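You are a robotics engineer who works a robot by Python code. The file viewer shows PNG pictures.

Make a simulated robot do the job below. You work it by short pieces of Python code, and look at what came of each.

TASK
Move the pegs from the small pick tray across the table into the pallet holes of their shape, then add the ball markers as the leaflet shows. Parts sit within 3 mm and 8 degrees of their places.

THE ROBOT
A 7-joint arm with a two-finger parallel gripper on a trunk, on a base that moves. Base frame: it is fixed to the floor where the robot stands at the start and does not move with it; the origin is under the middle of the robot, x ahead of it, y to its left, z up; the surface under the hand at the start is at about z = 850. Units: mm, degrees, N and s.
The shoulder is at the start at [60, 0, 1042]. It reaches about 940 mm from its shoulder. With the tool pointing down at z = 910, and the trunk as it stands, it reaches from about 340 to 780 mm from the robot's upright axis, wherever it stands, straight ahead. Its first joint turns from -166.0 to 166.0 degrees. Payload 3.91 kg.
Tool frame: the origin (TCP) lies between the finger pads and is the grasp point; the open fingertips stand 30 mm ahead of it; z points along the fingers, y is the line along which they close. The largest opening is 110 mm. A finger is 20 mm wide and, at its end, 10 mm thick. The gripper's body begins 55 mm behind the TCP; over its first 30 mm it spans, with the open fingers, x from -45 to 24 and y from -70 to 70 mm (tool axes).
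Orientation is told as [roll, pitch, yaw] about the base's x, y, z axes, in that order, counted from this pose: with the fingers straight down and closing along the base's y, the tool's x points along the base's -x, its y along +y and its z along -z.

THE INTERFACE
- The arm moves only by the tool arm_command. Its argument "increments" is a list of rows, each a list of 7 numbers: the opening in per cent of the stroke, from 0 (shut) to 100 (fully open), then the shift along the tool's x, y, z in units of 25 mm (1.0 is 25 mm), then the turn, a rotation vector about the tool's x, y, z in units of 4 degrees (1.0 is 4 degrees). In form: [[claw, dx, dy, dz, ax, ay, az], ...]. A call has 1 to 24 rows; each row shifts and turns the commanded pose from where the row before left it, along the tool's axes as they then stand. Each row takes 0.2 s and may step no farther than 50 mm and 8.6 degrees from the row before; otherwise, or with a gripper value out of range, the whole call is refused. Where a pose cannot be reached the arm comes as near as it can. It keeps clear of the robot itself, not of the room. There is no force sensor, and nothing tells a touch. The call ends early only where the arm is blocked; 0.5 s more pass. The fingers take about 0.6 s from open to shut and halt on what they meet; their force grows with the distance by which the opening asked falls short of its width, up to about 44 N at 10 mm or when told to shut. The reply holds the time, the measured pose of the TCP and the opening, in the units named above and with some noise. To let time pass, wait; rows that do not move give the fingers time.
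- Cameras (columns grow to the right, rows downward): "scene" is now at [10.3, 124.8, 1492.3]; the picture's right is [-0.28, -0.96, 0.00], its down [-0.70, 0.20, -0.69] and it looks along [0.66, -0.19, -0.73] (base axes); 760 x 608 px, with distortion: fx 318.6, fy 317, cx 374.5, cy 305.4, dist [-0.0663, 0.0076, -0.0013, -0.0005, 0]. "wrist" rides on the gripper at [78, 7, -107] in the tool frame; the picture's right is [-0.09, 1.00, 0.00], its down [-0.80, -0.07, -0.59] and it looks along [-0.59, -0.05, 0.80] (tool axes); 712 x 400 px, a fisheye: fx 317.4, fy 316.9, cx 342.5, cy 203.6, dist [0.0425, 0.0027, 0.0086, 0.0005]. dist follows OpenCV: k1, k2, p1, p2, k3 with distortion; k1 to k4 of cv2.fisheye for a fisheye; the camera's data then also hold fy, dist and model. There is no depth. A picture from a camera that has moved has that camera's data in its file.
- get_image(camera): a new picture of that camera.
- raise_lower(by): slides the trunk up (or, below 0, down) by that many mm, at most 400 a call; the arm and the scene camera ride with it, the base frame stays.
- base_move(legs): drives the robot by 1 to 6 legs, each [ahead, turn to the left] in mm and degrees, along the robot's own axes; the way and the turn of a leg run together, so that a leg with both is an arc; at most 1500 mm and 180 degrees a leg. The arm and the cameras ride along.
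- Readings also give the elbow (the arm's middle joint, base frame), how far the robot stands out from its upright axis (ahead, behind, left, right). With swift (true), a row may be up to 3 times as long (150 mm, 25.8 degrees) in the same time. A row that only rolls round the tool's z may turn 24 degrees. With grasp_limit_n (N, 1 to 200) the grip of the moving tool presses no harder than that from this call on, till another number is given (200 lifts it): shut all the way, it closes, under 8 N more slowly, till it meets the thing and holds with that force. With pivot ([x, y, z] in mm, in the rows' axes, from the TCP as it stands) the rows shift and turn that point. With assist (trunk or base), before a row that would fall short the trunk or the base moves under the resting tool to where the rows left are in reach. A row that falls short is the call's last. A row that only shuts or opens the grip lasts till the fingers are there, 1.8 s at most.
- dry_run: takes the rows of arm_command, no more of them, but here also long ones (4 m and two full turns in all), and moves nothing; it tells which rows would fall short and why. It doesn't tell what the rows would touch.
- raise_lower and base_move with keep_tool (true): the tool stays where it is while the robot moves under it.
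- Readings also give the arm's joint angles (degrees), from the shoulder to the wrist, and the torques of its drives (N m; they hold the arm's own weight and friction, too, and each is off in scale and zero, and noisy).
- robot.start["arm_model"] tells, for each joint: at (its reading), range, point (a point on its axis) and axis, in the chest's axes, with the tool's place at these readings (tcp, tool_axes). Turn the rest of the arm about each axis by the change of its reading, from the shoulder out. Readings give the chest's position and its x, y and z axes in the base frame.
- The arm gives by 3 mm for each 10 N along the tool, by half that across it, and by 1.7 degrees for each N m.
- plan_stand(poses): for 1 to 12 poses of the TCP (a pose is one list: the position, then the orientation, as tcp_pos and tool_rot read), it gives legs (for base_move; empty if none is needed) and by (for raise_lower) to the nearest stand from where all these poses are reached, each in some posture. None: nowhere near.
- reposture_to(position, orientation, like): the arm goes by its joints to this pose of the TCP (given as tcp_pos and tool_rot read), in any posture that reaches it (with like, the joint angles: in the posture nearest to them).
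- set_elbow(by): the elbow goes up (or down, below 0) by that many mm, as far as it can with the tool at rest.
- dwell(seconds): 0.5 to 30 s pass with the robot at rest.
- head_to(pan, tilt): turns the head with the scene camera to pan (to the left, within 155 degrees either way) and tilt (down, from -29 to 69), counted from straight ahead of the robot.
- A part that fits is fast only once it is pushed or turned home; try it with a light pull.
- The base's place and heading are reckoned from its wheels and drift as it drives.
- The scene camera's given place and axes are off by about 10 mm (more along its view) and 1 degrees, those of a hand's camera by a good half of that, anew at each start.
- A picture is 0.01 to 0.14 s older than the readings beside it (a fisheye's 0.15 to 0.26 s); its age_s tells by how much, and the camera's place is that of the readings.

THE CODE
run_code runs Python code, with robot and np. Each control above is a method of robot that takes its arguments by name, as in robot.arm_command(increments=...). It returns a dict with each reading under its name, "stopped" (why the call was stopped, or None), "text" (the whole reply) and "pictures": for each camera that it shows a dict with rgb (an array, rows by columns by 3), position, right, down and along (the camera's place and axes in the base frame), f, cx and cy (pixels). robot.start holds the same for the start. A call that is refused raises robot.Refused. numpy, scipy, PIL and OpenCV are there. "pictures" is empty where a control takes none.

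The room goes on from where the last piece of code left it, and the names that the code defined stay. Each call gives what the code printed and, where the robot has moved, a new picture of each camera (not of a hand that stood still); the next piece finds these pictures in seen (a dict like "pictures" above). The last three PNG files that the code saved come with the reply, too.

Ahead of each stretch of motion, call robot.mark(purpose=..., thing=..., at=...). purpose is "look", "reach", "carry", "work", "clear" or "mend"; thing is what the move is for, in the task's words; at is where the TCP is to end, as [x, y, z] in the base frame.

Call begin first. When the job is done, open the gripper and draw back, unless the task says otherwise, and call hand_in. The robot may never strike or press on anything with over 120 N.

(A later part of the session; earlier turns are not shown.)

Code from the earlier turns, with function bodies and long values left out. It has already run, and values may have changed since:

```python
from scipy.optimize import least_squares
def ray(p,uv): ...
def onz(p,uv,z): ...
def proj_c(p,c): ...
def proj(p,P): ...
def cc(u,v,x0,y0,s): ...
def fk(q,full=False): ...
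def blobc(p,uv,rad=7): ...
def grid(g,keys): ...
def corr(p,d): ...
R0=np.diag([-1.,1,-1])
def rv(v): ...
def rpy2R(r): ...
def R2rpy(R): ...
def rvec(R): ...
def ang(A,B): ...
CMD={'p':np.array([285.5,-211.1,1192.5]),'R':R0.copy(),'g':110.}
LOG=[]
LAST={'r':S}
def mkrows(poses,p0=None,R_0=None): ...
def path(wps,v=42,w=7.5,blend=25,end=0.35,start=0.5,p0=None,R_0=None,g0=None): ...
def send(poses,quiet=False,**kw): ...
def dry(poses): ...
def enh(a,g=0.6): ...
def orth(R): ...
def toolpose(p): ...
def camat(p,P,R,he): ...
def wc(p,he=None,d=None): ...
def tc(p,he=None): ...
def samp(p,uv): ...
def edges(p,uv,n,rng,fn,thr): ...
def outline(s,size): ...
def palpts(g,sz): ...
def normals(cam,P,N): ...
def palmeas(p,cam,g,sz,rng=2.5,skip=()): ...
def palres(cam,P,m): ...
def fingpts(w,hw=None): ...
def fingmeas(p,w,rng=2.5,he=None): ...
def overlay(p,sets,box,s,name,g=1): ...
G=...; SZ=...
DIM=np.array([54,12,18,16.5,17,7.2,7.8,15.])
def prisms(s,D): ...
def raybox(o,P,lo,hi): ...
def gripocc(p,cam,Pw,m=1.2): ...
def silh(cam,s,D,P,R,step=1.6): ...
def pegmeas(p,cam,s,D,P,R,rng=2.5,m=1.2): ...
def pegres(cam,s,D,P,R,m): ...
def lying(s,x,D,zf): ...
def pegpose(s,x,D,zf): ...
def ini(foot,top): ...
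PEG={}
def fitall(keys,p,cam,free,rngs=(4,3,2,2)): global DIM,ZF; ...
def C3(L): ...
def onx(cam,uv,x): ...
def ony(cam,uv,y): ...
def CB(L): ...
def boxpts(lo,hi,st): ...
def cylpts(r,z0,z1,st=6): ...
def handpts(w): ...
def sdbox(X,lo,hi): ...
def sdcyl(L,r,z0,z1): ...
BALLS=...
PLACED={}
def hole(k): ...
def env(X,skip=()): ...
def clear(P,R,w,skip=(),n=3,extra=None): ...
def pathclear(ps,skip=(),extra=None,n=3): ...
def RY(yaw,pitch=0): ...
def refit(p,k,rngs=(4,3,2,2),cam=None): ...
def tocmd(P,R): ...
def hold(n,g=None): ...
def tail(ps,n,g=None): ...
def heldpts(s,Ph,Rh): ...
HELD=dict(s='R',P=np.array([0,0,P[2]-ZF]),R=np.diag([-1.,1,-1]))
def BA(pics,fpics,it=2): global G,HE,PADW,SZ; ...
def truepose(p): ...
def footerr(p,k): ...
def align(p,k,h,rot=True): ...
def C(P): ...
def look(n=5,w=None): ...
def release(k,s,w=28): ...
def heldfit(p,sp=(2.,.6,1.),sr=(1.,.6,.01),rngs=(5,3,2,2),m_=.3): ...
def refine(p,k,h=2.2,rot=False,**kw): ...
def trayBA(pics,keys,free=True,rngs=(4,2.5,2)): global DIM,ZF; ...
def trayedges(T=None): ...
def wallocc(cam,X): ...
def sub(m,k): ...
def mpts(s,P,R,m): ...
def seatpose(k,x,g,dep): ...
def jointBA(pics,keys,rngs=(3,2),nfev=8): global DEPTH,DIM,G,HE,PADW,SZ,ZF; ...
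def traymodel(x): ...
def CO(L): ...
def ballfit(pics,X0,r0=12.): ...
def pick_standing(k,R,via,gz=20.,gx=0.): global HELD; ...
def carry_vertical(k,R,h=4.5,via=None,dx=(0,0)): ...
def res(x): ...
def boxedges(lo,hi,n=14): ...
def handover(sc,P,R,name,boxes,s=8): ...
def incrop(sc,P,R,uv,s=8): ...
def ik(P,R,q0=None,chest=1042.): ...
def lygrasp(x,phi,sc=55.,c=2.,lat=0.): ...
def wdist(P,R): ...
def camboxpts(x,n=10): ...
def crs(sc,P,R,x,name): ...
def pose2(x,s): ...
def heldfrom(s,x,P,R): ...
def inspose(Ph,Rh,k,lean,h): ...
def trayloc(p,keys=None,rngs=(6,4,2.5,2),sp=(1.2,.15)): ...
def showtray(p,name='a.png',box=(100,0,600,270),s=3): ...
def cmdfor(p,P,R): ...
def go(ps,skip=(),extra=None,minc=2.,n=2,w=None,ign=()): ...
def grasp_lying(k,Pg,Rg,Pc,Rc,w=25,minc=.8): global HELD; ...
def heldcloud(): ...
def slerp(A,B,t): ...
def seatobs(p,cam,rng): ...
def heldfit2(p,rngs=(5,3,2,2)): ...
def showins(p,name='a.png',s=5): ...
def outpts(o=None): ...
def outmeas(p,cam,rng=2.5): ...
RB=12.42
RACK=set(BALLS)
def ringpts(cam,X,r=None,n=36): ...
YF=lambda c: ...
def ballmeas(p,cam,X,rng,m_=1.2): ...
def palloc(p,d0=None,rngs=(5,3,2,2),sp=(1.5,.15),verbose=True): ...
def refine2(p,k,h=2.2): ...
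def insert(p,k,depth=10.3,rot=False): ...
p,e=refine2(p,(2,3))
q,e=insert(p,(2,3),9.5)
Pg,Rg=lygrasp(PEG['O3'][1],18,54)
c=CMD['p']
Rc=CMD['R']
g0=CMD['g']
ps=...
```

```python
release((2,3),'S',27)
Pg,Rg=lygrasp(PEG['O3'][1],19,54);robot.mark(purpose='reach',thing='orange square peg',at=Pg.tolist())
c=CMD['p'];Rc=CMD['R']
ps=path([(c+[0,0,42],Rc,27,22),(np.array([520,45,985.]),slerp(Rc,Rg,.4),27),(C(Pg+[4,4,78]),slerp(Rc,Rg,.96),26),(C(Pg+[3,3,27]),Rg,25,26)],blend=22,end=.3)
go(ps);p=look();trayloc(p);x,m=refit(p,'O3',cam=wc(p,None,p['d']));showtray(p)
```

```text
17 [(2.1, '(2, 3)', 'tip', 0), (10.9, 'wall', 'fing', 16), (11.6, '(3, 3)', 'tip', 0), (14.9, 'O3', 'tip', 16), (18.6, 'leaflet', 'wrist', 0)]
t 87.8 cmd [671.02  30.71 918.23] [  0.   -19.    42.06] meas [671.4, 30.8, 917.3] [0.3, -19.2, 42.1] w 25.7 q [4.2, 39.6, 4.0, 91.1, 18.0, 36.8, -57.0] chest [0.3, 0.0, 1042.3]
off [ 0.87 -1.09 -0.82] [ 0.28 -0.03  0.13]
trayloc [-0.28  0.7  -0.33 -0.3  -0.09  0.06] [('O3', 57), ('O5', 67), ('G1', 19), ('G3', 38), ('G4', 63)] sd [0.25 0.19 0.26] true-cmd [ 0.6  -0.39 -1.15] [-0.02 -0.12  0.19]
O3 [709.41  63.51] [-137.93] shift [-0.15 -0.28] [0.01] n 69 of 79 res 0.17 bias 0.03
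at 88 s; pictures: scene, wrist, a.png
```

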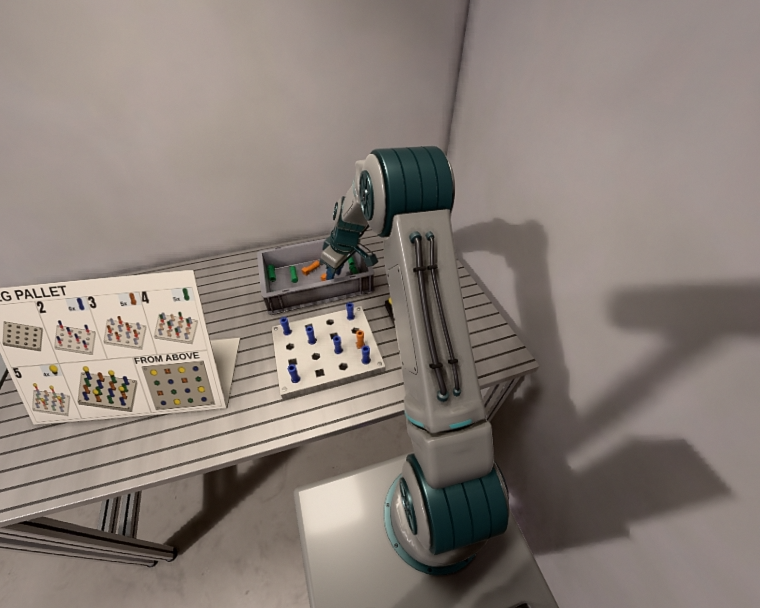

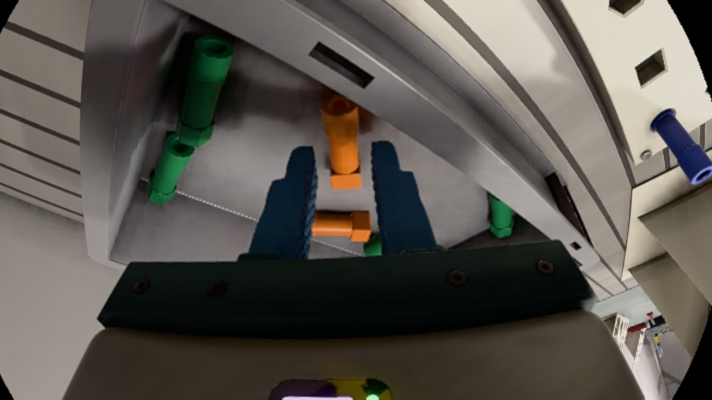

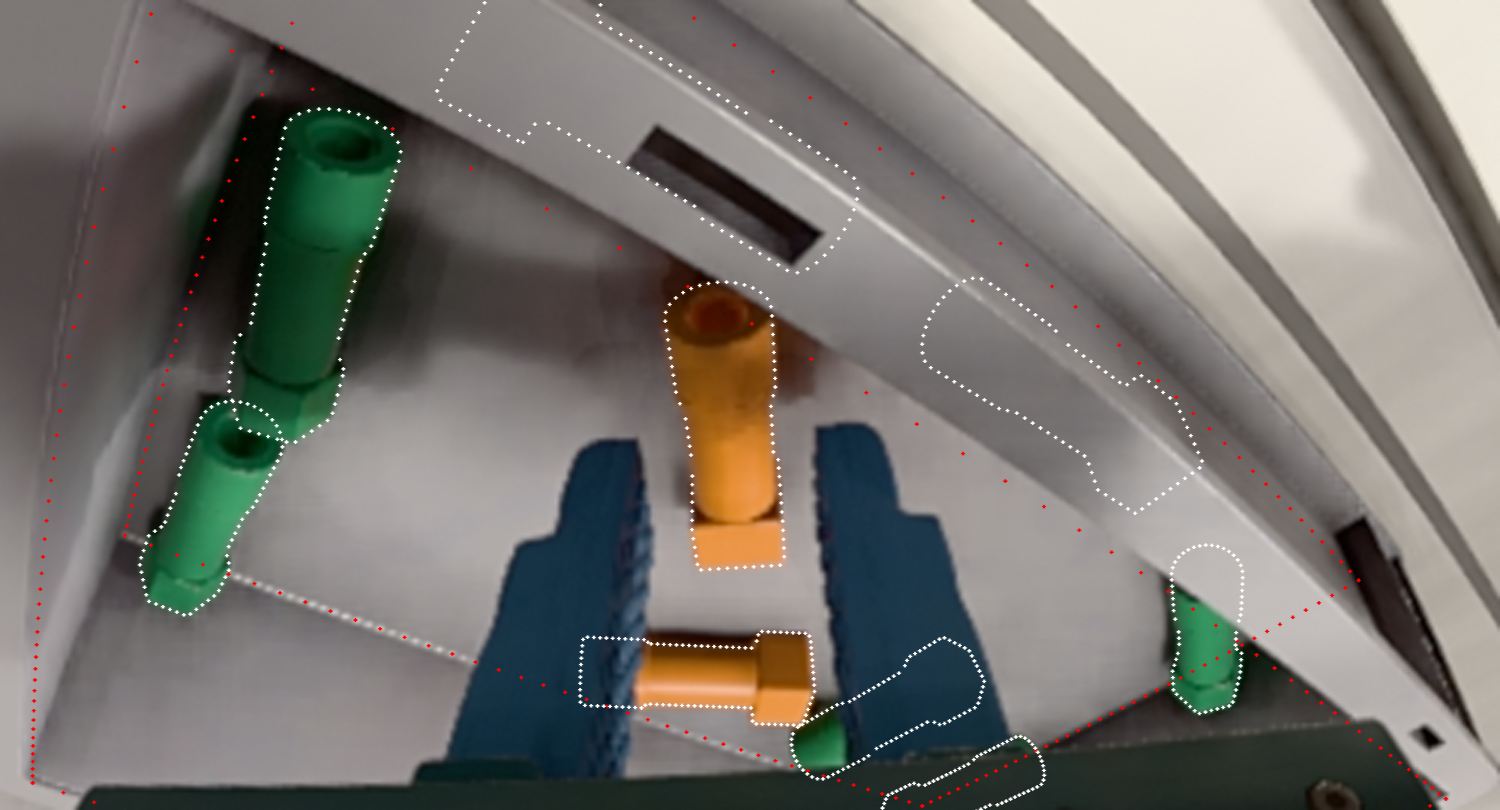

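```python
def RT(yaw,tilt): return rpy2R([0,tilt,yaw])
def yt(R):
    y=R[:,1];yaw=np.degrees(np.arctan2(-y[0],y[1]));M=rv([0,0,-yaw])@R@R0.T;return yaw,np.degrees(np.arctan2(M[0,2],M[0,0]))
def ytl(A,B,ty,tt=None):
    (y0,t0),(y1,t1)=yt(A),yt(B);tt=ty if tt is None else tt;return RT(y0+(y1-y0)*ty,t0+(t1-t0)*tt)
PEG['O3'][1]=x;Pg,Rg=lygrasp(x,19,54);p=grasp_lying('O3',Pg,Rg,*cmdfor(p,Pg,Rg))
OFF0=np.array([.8,-.3,-.8])
Pi,Ri=inspose(HELD['P'],HELD['R'],(1,2),-90,6);print(Pi,yt(Ri),yt(CMD['R']))
c=CMD['p'];Rc=CMD['R']
ps=path([(c+[4,6,62],ytl(Rc,Ri,.03,.06),0,30),(np.array([655,55,1005.]),ytl(Rc,Ri,.3,.33),0),(np.array([590,60,1022.]),ytl(Rc,Ri,.62,.62),0),(C(Pi+[15,0,75]),ytl(Rc,Ri,.95,.93),0),(C(Pi+[0,0,40]),Ri,0,28),(C(Pi),Ri,0,22)],blend=22,end=.3,w=8)
print(len(ps),pathclear([(a,b,17) for a,b,c in ps],extra=heldcloud(),n=7));r=robot.dry_run(increments=mkrows(ps[1::2] if len(ps)>24 else ps));print(r['text'])
q=LAST['r']['joint angles']
for a,b,c_ in ps[::3]+[ps[-1]]: q,e=ik(a,b,q);print(q.round(0),round(e,1))
```

```text
5 [(1.9, 'floor', 'tip'), (2.3, 'wall', 'carr'), (8.9, 'O2', 'tip'), (12.2, 'O1', 'tip')]
t 90.1 cmd [668.29  27.32 891.78] [  0.1  -18.92  41.85] meas [668.7, 27.4, 890.3] [0.0, -19.1, 41.7] w 16.9 q [3.9, 41.7, 3.1, 92.4, 20.4, 33.6, -59.4] chest [-0.2, -0.4, 1041.5]
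off [ 0.43  0.21 -0.4 ] [ 0.31 -0.17 -0.19]
held [-43.53   0.    41.28]
[485.5   51.5  929.08] (np.float64(-89.11010834685176), np.float64(71.00131859000929)) (np.float64(41.88353016233969), np.float64(-18.921793586080987))
25 [(6.8, 'pallet', 'held', 24), (9.8, 'wall', 'fing', 0), (12.6, 'O2', 'held', 0), (14.4, 'floor', 'held', 0), (17.0, 'O1', 'tip', 0), (18.4, '(2, 2)', 'tip', 23), (18.7, '(2, 3)', 'fing', 24)]
every row is in reach
[  2.  41.   0.  91.  20.  37. -57.] 0.0
[ -4.  39.  -3.  82.   8.  54. -32.] 0.0
[-6. 43. -3. 70.  3. 74. -6.] 0.0
[-4. 45. -2. 64.  7. 89. 12.] 0.0
[-0. 45. -1. 67. 17. 96. 28.] 0.0
[ 5. 40. -0. 80. 31. 93. 36.] 0.0
[12. 35. -0. 98. 47. 86. 37.] 0.0
[ 18.  35.  -0. 115.  63.  82.  28.] 0.0
[ 18.  41.   0. 116.  65.  80.  22.] 0.0
[ 18.  41.   0. 116.  65.  80.  22.] 0.0
at 90 s; pictures: scene, wrist
```

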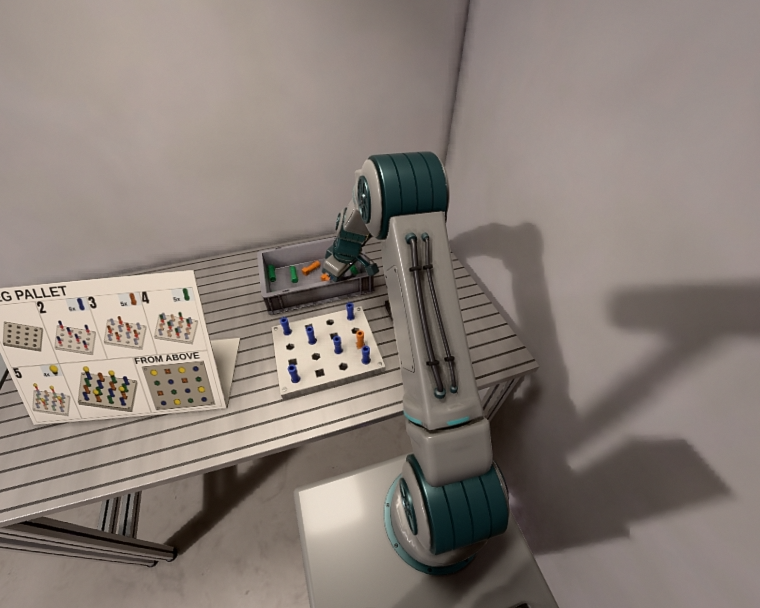

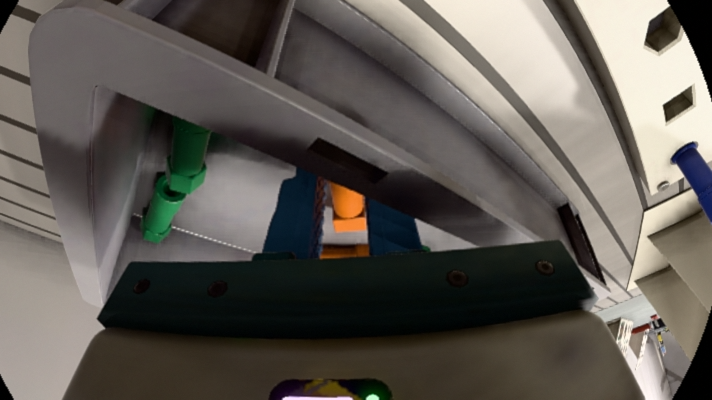

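```python
def send(poses,quiet=False,**kw):
    r=None
    for i in range(0,len(poses),24):
        ch=poses[i:i+24];r=robot.arm_command(increments=mkrows(ch),**kw)
        CMD.update(p=ch[-1][0].copy(),R=ch[-1][1].copy(),g=ch[-1][2]);LAST['r']=r
        LOG.append(dict(cp=CMD['p'].copy(),cR=CMD['R'].copy(),r={k:v for k,v in r.items() if k!='pictures'}))
        if r['stopped']: print('STOPPED',r['text']);raise RuntimeError('stopped')
    if not quiet: print('t',r['time_s'],'cmd',CMD['p'],np.array(yt(CMD['R'])),'meas',r['tcp_pos'],r['tool_rot'],'w',r['gripper_width'],'q',r['joint angles'],'chest',r['chest position'])
    return r
def maxstep(ps):
    rows=np.array(mkrows(ps));return np.linalg.norm(rows[:,1:4],axis=1).max()*25,np.linalg.norm(rows[:,4:],axis=1).max()*4
ps=path([(c+[4,6,62],ytl(Rc,Ri,.05,.08),0,32),(np.array([655,55,1005.]),ytl(Rc,Ri,.3,.33),0),(np.array([590,60,1022.]),ytl(Rc,Ri,.62,.62),0),(C(Pi+[15,0,75]),ytl(Rc,Ri,.95,.93),0),(C(Pi+[0,0,40]),Ri,0,30),(C(Pi),Ri,0,23)],blend=22,end=.3,w=8.4)
print(maxstep(ps));assert len(ps)<=24
robot.mark(purpose='carry',thing='orange square peg to its hole',at=(Pi-[0,0,16]).tolist())
go(ps,extra=heldcloud(),w=17);p=look();palloc(p);heldfit2(p);footerr(p,(1,2));showins(p)
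```

```text
(np.float64(30.464934735607795), np.float64(8.059131797498306))
24 [(6.8, 'pallet', 'held', 23), (10.0, 'wall', 'fing', 0), (12.7, 'O2', 'held', 0), (14.5, 'floor', 'held', 0), (17.2, 'O1', 'tip', 0)]
t 95.9 cmd [484.7   51.8  929.88] [-89.11  71.  ] meas [486.6, 50.5, 930.1] [-0.4, 71.2, -89.1] w 16.9 q [6.1, 42.3, -15.1, 115.5, 70.2, 88.3, 18.9] chest [-0.2, -0.5, 1041.1]
off [-0.59 -1.48  0.39] [0.1  0.1  0.24]
palloc [ 2.81 -1.56 -1.48 -0.34  0.12  0.  ] n 103 49 balls 0 [((0, 0), 61, [-0.1, 0.3]), ((1, 1), 45, [0.0, -0.3]), ((2, 2), 36, [-0.3, 0.0]), ((3, 0), 62, [0.1, -0.3])] sd [0.19 0.15 0.18] true-cmd [ 2.22 -3.04 -1.09]
held dx [-0.03  0.4  -0.94 -1.58  0.8  -0.83  0.96] foot [-44.09   0.72  42.46] n 43 of 74 res 0.22
foot - hole [ 1.8  -2.02  4.69] tilt [ 1.35 -0.56] yaw -0.59
at 96 s; pictures: scene, wrist, a.png
```

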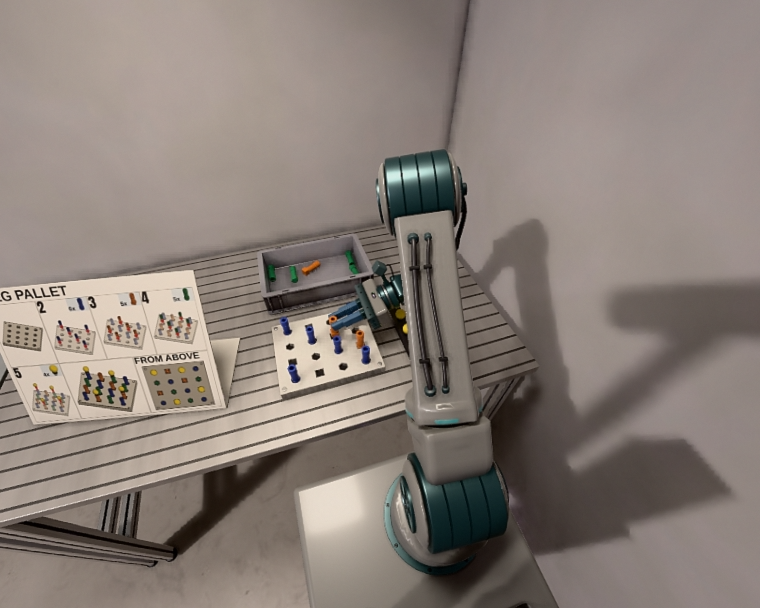

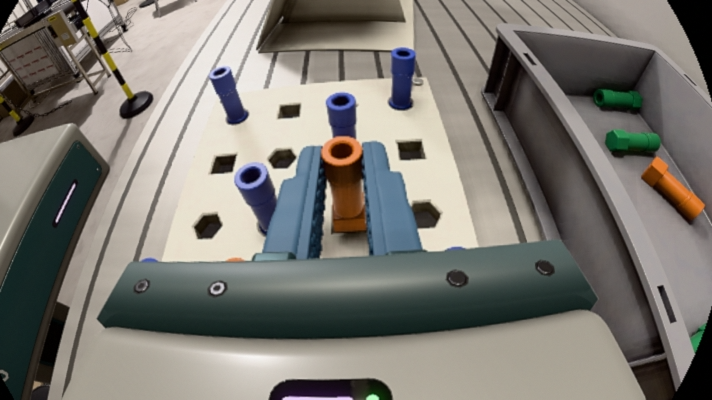

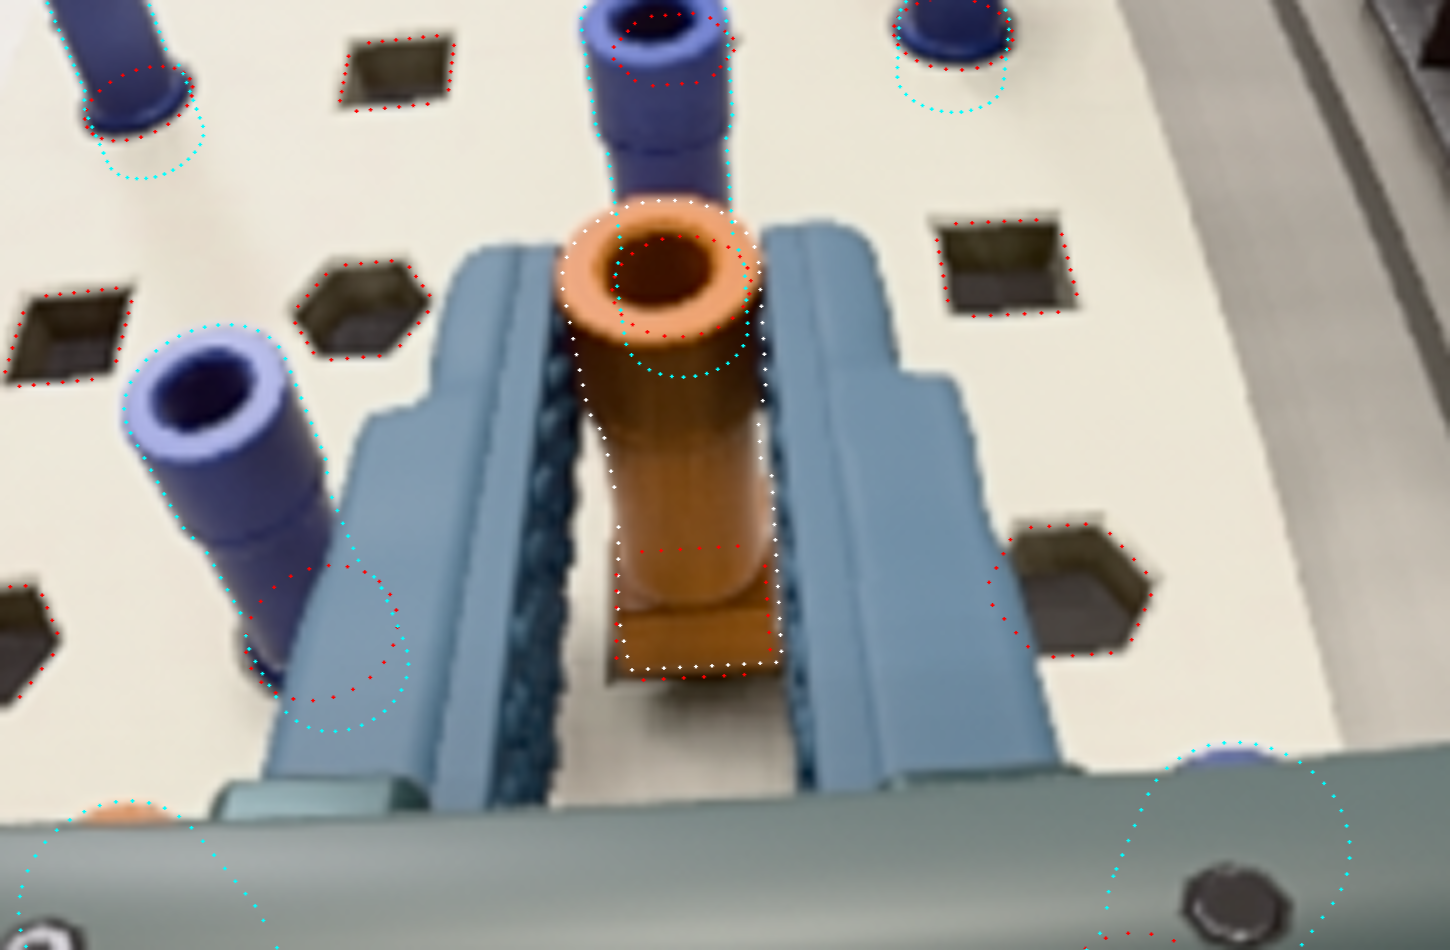

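```python
p,e=refine2(p,(1,2));showins(p,'b.png');print(LAST['r']['joint torques']);assert np.hypot(*e[:2])<1.3
q,e=insert(p,(1,2),9.5)
```

```text
foot - hole [ 1.8  -2.02  4.69] tilt [ 1.35 -0.56] yaw -0.59
t 96.6 cmd [483.7   55.14 927.98] [-88.53  69.66] meas [484.0, 55.5, 927.7] [-1.6, 69.8, -89.9] w 16.9 q [5.2, 41.9, -15.3, 115.6, 69.8, 87.2, 19.7] chest [-0.3, -0.6, 1041.1]
off [ 1.42 -0.27 -1.44] [0.06 0.12 0.11]
palloc [ 1.11 -1.85  0.77 -0.04 -0.01  0.08] n 102 49 balls 0 [((0, 0), 62, [-0.3, -0.1]), ((1, 1), 44, [0.1, -0.2]), ((2, 2), 36, [-0.1, 0.2]), ((3, 0), 63, [-0.0, -0.2])] sd [0.18 0.14 0.18] true-cmd [ 2.53 -2.12 -0.67]
held dx [-0.05  0.79 -0.64 -1.37  1.18 -1.22  1.01] foot [-43.99   1.06  41.83] n 43 of 74 res 0.26
foot - hole [0.8  0.61 3.04] tilt [ 0.05 -0.49] yaw -0.42
[0.32, -19.16, -0.96, -4.43, 0.34, 1.13, -0.07]
foot - hole [0.8  0.61 3.04] tilt [ 0.05 -0.49] yaw -0.42
foot - hole [0.8  0.61 3.04] tilt [ 0.05 -0.49] yaw -0.42
t 97.9 cmd [482.9   54.53 915.44] [-88.53  69.66] meas [484.7, 54.6, 916.1] [-0.8, 70.0, -89.4] w 16.9 q [4.7, 43.7, -16.1, 115.6, 70.7, 87.4, 17.7] chest [1.2, 0.2, 1040.9]
off [ 1.15 -0.31  0.36] [ 0.22 -0.22 -0.04]
palloc [ 1.79 -1.91 -0.92 -0.06 -0.01  0.04] n 110 52 balls 0 [((0, 0), 63, [-0.2, 0.0]), ((1, 1), 56, [0.1, -0.2]), ((2, 2), 40, [-0.2, 0.2]), ((3, 0), 64, [0.3, -0.5])] sd [0.16 0.13 0.16] true-cmd [ 2.93 -2.22 -0.57]
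foot - hole [ 0.82  0.04 -9.34] tilt [ 0.2  -0.83] yaw -0.61
[0.21, -18.52, -1.44, -3.07, -0.44, 0.93, 0.04]
at 98 s; pictures: scene, wrist, b.png, a.png
```

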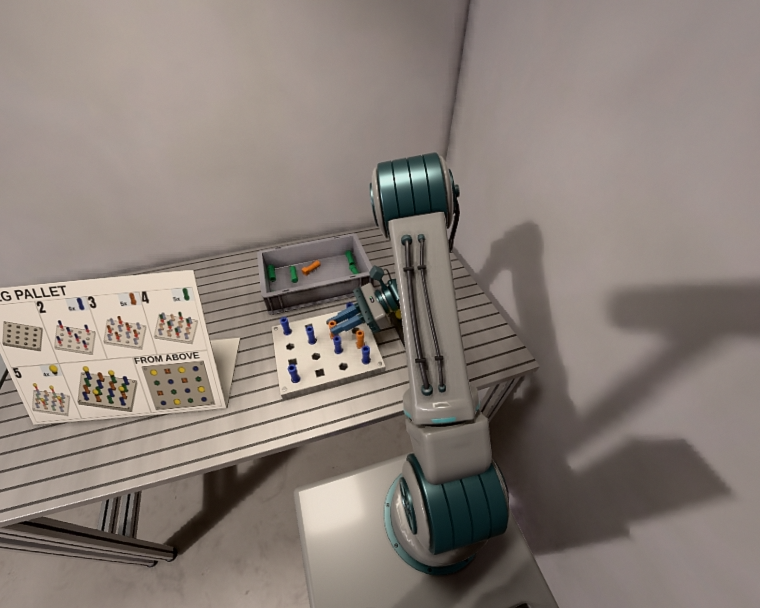

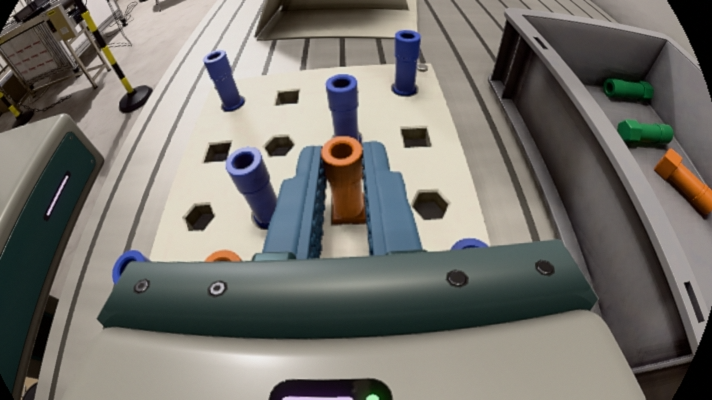

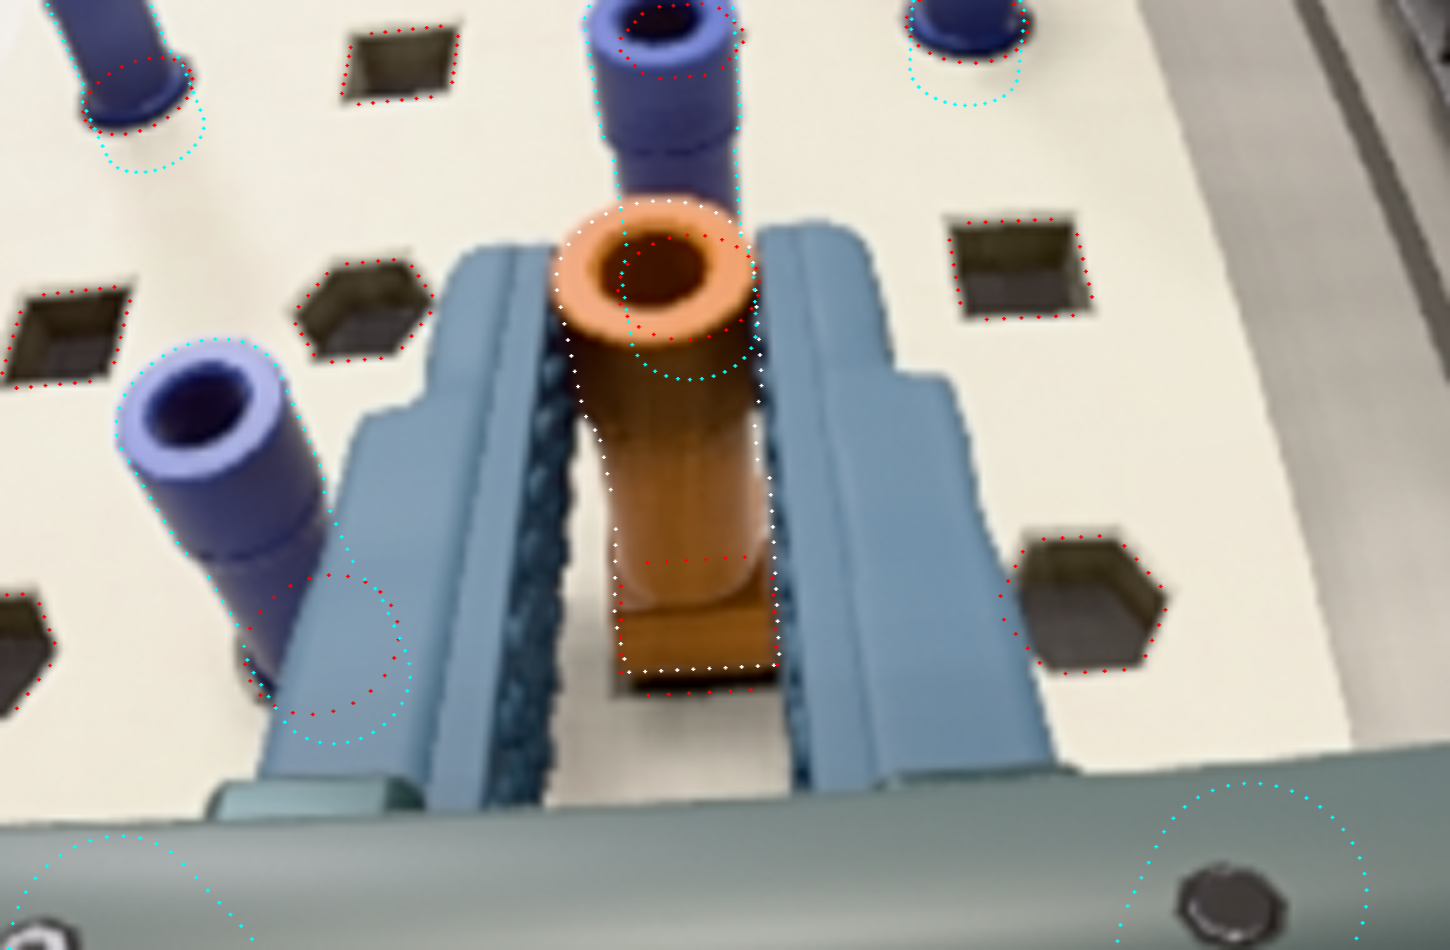

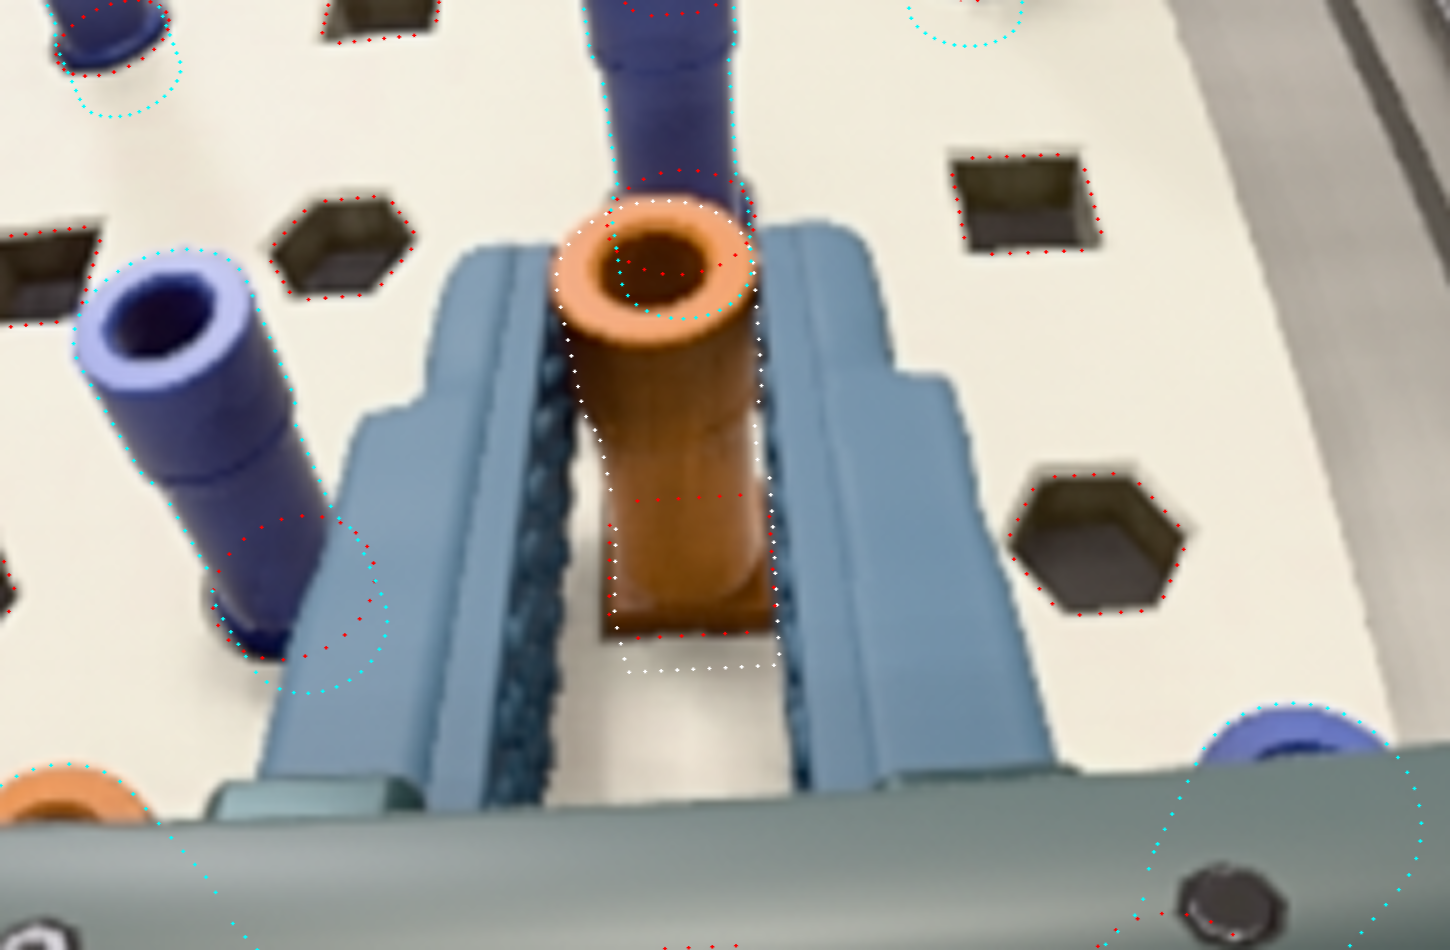

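```python
def heldfit2(p,rngs=(5,3,2,2),sp=(.35,1.2,1.2),sr=(1.5,.6,1.5),m_=.3):
    s=HELD['s'];cam=tc(p);P0,R_0=HELD.get('P0',HELD['P']),HELD.get('R0',HELD['R']);HELD['P0'],HELD['R0']=P0,R_0;gp=np.array([0,0,DIM[0]-9])
    def pose(x): R=R_0@rv(x[3:6]);return P0+R_0@(x[:3]+gp)-R@gp,R
    x=HELD.get('x8',np.zeros(8)).copy()
    for rng in rngs:
        m=pegmeas(p,cam,s,DIM,*pose(x),rng,m_);tp_=np.vstack(prisms(s,DIM))[m['a'],2]>40
        f=least_squares(lambda x:np.r_[(pegres(cam,s,DIM,*pose(x),m)+np.where(tp_,x[6],x[7]))/.5,x[:3]/sp,x[3:6]/sr,x[6]/.5,x[7]/.15],x,loss='soft_l1');x=f.x
    HELD['P'],HELD['R']=pose(x);HELD['x8']=x;p['hm']=m;p['held']=(s,)+pose(x)
    print('held dx',x,'foot',HELD['P'],'n',int(tp_.sum()),int((~tp_).sum()),'of',len(m['all']),'res',round(np.median(abs(f.fun))*.5,2))
heldfit2(p);footerr(q,(1,2))
xO=PEG['O2'][1];PLACED[(1,2)]='S';g0=CMD['g'];CMD['g']=27
Pd,Rd=lygrasp(xO,38,7,17.4,lat=2.);print(Pd,yt(Rd),clear(Pd,Rd,1,['O2'],4))
c=CMD['p'];Rc=CMD['R']
ps=path([(c+[0,0,42],Rc,27,22),(np.array([545,30,995.]),ytl(Rc,Rd,.35),15),(np.array([635,0,985.]),ytl(Rc,Rd,.8),0),(C(Pd+[4,0,52]),Rd,0),(C(Pd+[2,0,13]),Rd,0,24)],blend=22,end=.3,w=8.2)
def pathclear(ps,skip=(),extra=None,n=3):
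    best={};prev=(CMD['p'],CMD['R'],CMD['g'])
    for i,q in enumerate(ps):
        for s in((.5,1) if i else (1,)):
            for c,a,b in clear(prev[0]+(q[0]-prev[0])*s,prev[1]@rv(rvec(prev[1].T@q[1])*s),prev[2]+(q[2]-prev[2])*s,skip,4,extra):
                if a not in best or c<best[a][0]: best[a]=(c,a,b,i)
        prev=q
    return sorted(best.values())[:n]
print(len(ps),maxstep(ps),pathclear(ps,n=6));dry(ps);CMD['g']=g0;del PLACED[(1,2)]
```

```text
held dx [-0.02  1.31 -0.37 -1.09  0.52 -0.45  1.3   0.08] foot [-44.     0.46  41.03] n 19 25 of 73 res 0.25
foot - hole [ 0.23 -0.73 -9.07] tilt [-0.09 -0.17] yaw 0.14
[647.01 -12.89 904.12] (np.float64(-88.42042197203621), np.float64(-38.0)) [(0.1, 'wall', 'fing'), (15.4, 'G3', 'tip'), (17.2, 'floor', 'tip'), (54.7, 'O1', 'cam')]
19 (np.float64(20.156180609286476), np.float64(7.8092119610569934)) [(1.8, '(1, 2)', 'tip', 0), (1.9, 'wall', 'fing', 18), (11.2, '(2, 2)', 'tip', 0), (12.7, '(2, 3)', 'fing', 0), (13.6, 'O2', 'tip', 18), (15.7, '(0, 3)', 'fing', 0)]
every row is in reach
at 98 s; pictures: scene, wrist
```

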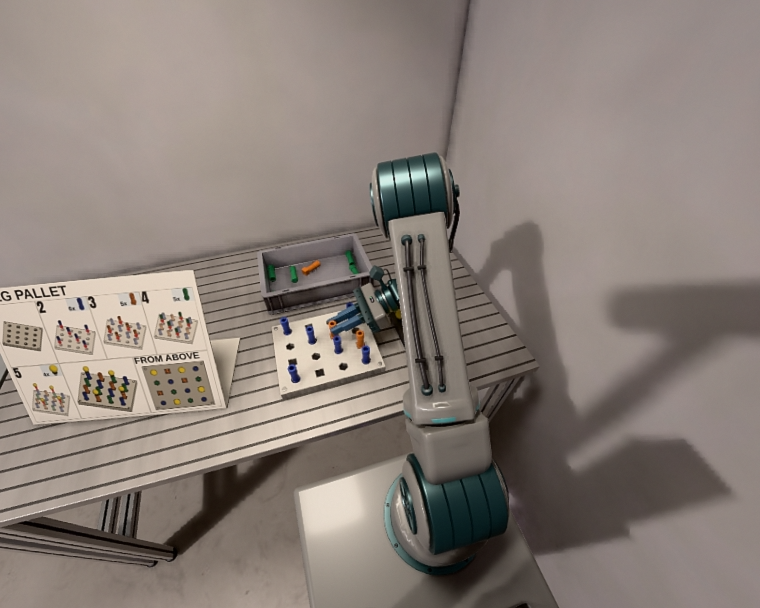

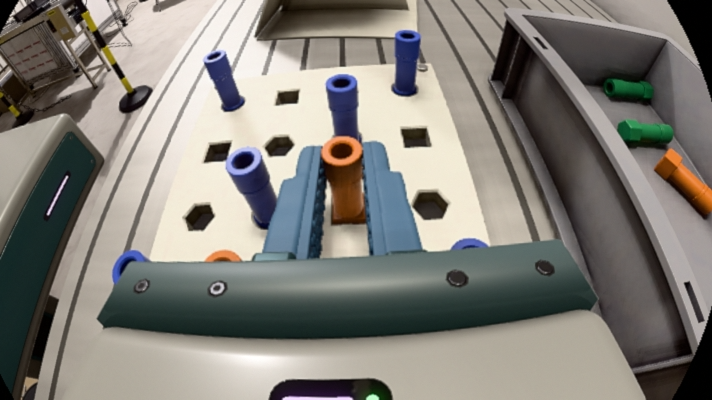

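```python
release((1,2),'S',28)
OFF0=np.array([1.2,-1.,-.6])
Pd,Rd=lygrasp(xO,38,7,17.4,lat=3.)
robot.mark(purpose='reach',thing='orange square peg along the wall',at=Pd.tolist())
c=CMD['p'];Rc=CMD['R']
ps=path([(c+[2,-2,42],Rc,28,22),(np.array([545,30,995.]),ytl(Rc,Rd,.35),15),(np.array([640,0,985.]),ytl(Rc,Rd,.8),0),(C(Pd+[7,0,52]),Rd,0),(C(Pd+[4,0,11]),Rd,0,24)],blend=22,end=.3,w=8.2)
go(ps,minc=1.5);p=look();trayloc(p);x,m=refit(p,'O2',cam=wc(p,None,p['d']));showtray(p)
```

```text
19 [(2.7, '(1, 2)', 'tip', 0), (4.5, 'wall', 'fing', 18), (11.2, '(2, 2)', 'tip', 0), (11.4, 'O2', 'tip', 18), (12.6, '(2, 3)', 'fing', 0)]
t 103.2 cmd [650.81 -11.87 915.72] [-88.42 -38.  ] meas [652.0, -11.4, 915.5] [0.2, -38.0, -88.7] w 0.9 q [-41.0, 59.4, -52.0, 82.1, 5.9, 55.8, 91.5] chest [1.0, 0.3, 1041.0]
off [ 1.16 -1.69  0.37] [-0.13 -0.01 -0.2 ]
trayloc [ 1.67  3.41 -1.29 -0.15 -0.28  0.13] [('O2', 75), ('G3', 96), ('G4', 86)] sd [0.18 0.28 0.2 ] true-cmd [ 2.83  1.73 -0.92] [-0.27 -0.29 -0.07]
O2 [645.5  -31.14] [91.47] shift [-0.   -0.38] [-0.11] n 75 of 75 res 0.3 bias 0.73
at 103 s; pictures: scene, wrist, a.png
```

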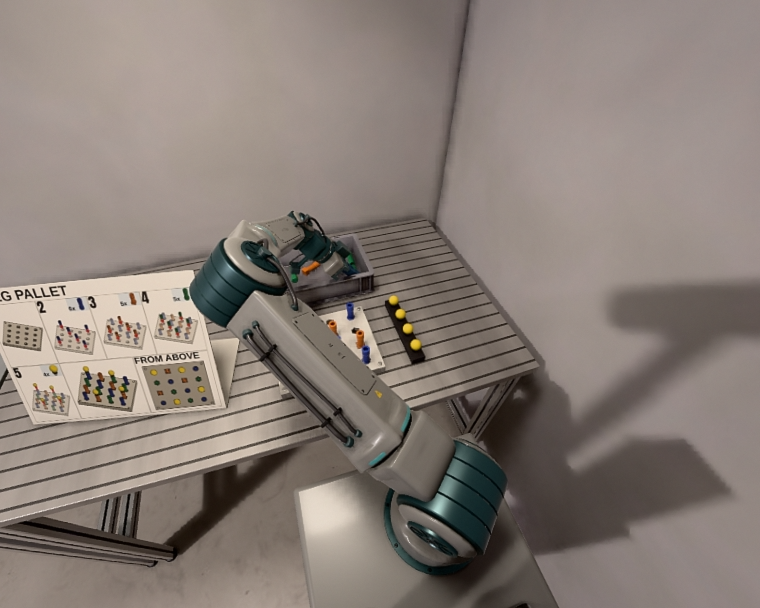

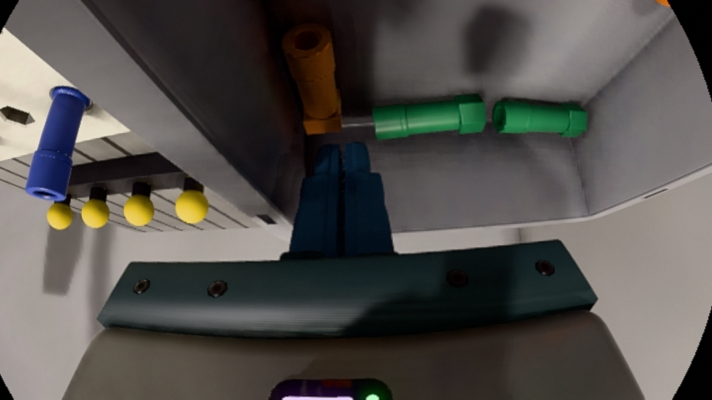

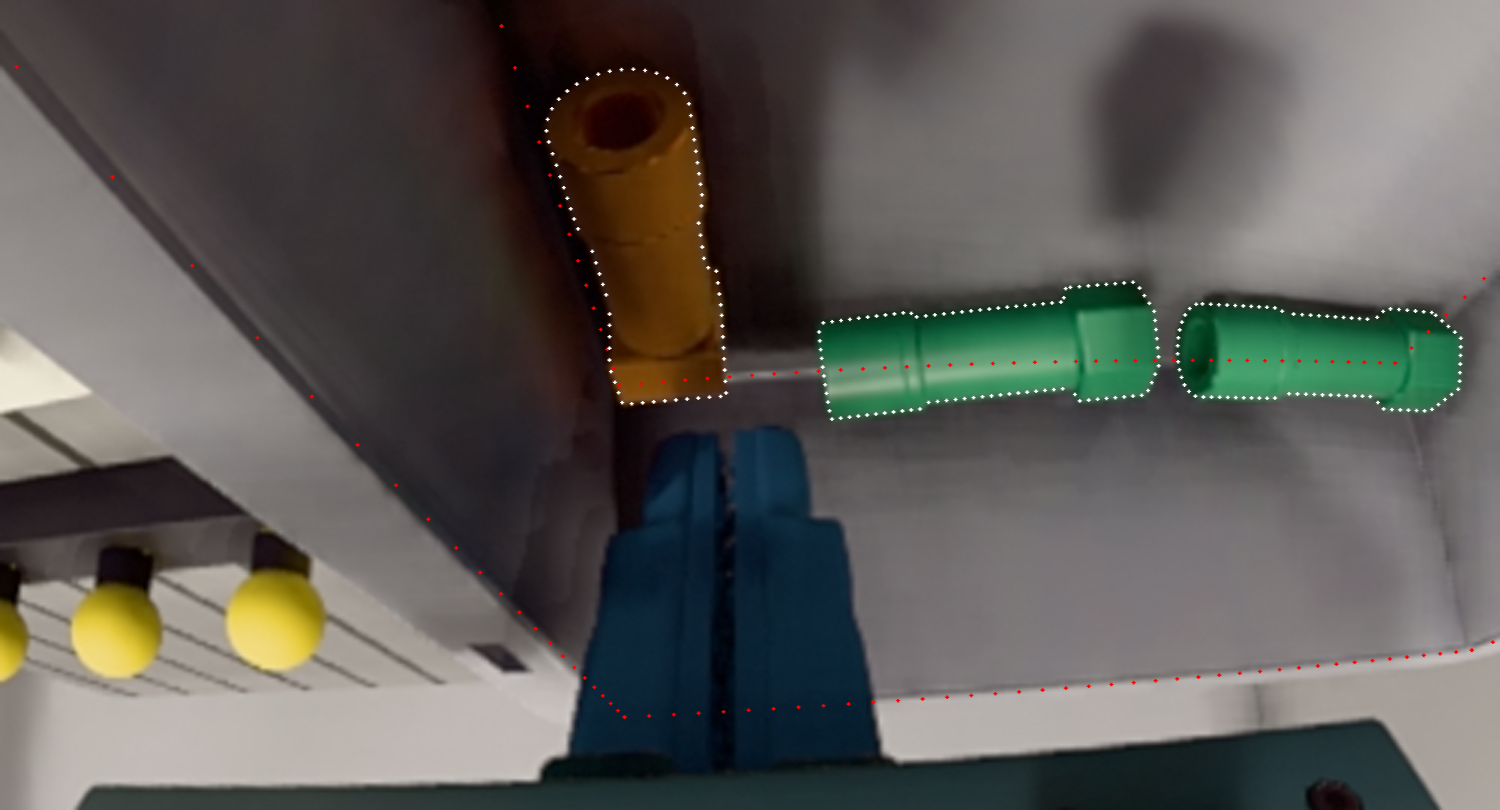

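```python
print(LAST['r']['elbow'])
Pd,Rd=lygrasp(x,38,7,17.35,lat=2.8);Pc,Rc=cmdfor(p,Pd,Rd)
mv=np.array([54,17.,0]);xn=x+[mv[0],mv[1],0];Pg,Rg=lygrasp(xn,38,56)
print(clear(Pd,Rd,1,['O2'],2),clear(Pg,Rg,26,['O2'],4))
robot.mark(purpose='work',thing='slide the orange peg away from the tray wall',at=(Pd+mv).tolist())
dz=np.array([0,0,-1.7])
ps=[(Pc+[1,0,4],Rc,0),(Pc+[0,0,.6],Rc,0),(Pc+dz,Rc,0),(Pc+dz,Rc,0)]+path([(Pc+dz+[16,15,0],Rc,0),(Pc+dz+mv,Rc,0)],v=11,blend=10,p0=Pc+dz,R_0=Rc,g0=0,end=.4,start=.35)
ps+=[(Pc+dz+mv,Rc,0),(Pc+mv+[0,0,4],Rc,0)]
send(ps,quiet=True)
robot.mark(purpose='reach',thing='orange square peg',at=Pg.tolist())
Ph_,_=cmdfor(p,Pg+[0,0,21],Rg)
send(tail(path([(Ph_,Rc,27)],v=18),2));p2=look();PEG['O2'][1]=xn;trayloc(p2,['G3','G4','O5','G2']);x2,m=refit(p2,'O2',(10,7,4,2,2),cam=wc(p2,None,p2['d']));PEG['O2'][1]=x2;showtray(p2)
```

```text
[337.0, 201.1, 1213.3]
[(1.0, 'wall', 'fing'), (14.6, 'G3', 'tip')] [(1.8, 'floor', 'tip'), (7.5, 'wall', 'cam'), (21.7, 'O1', 'fing'), (39.2, 'O5', 'fing')]
t 107.7 cmd [694.95  50.93 910.64] [-88.46 -37.72] meas [696.9, 50.9, 909.6] [-0.3, -37.8, -88.5] w 26.9 q [-38.5, 65.9, -49.4, 64.4, 7.3, 67.6, 95.4] chest [0.9, 0.3, 1041.0]
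off [ 1.05 -1.22 -0.03] [-0.13 -0.06 -0.17]
trayloc [ 2.72  1.94 -2.3  -0.11 -0.11  0.18] [('G3', 28), ('G4', 35), ('O5', 58)] sd [0.23 0.36 0.25] true-cmd [ 3.77  0.73 -2.33] [-0.24 -0.17  0.02]
O2 [700.23 -15.18] [92.17] shift [ 0.73 -1.04] [0.71] n 67 of 67 res 0.25 bias -0.14
at 108 s; pictures: scene, wrist, a.png
```

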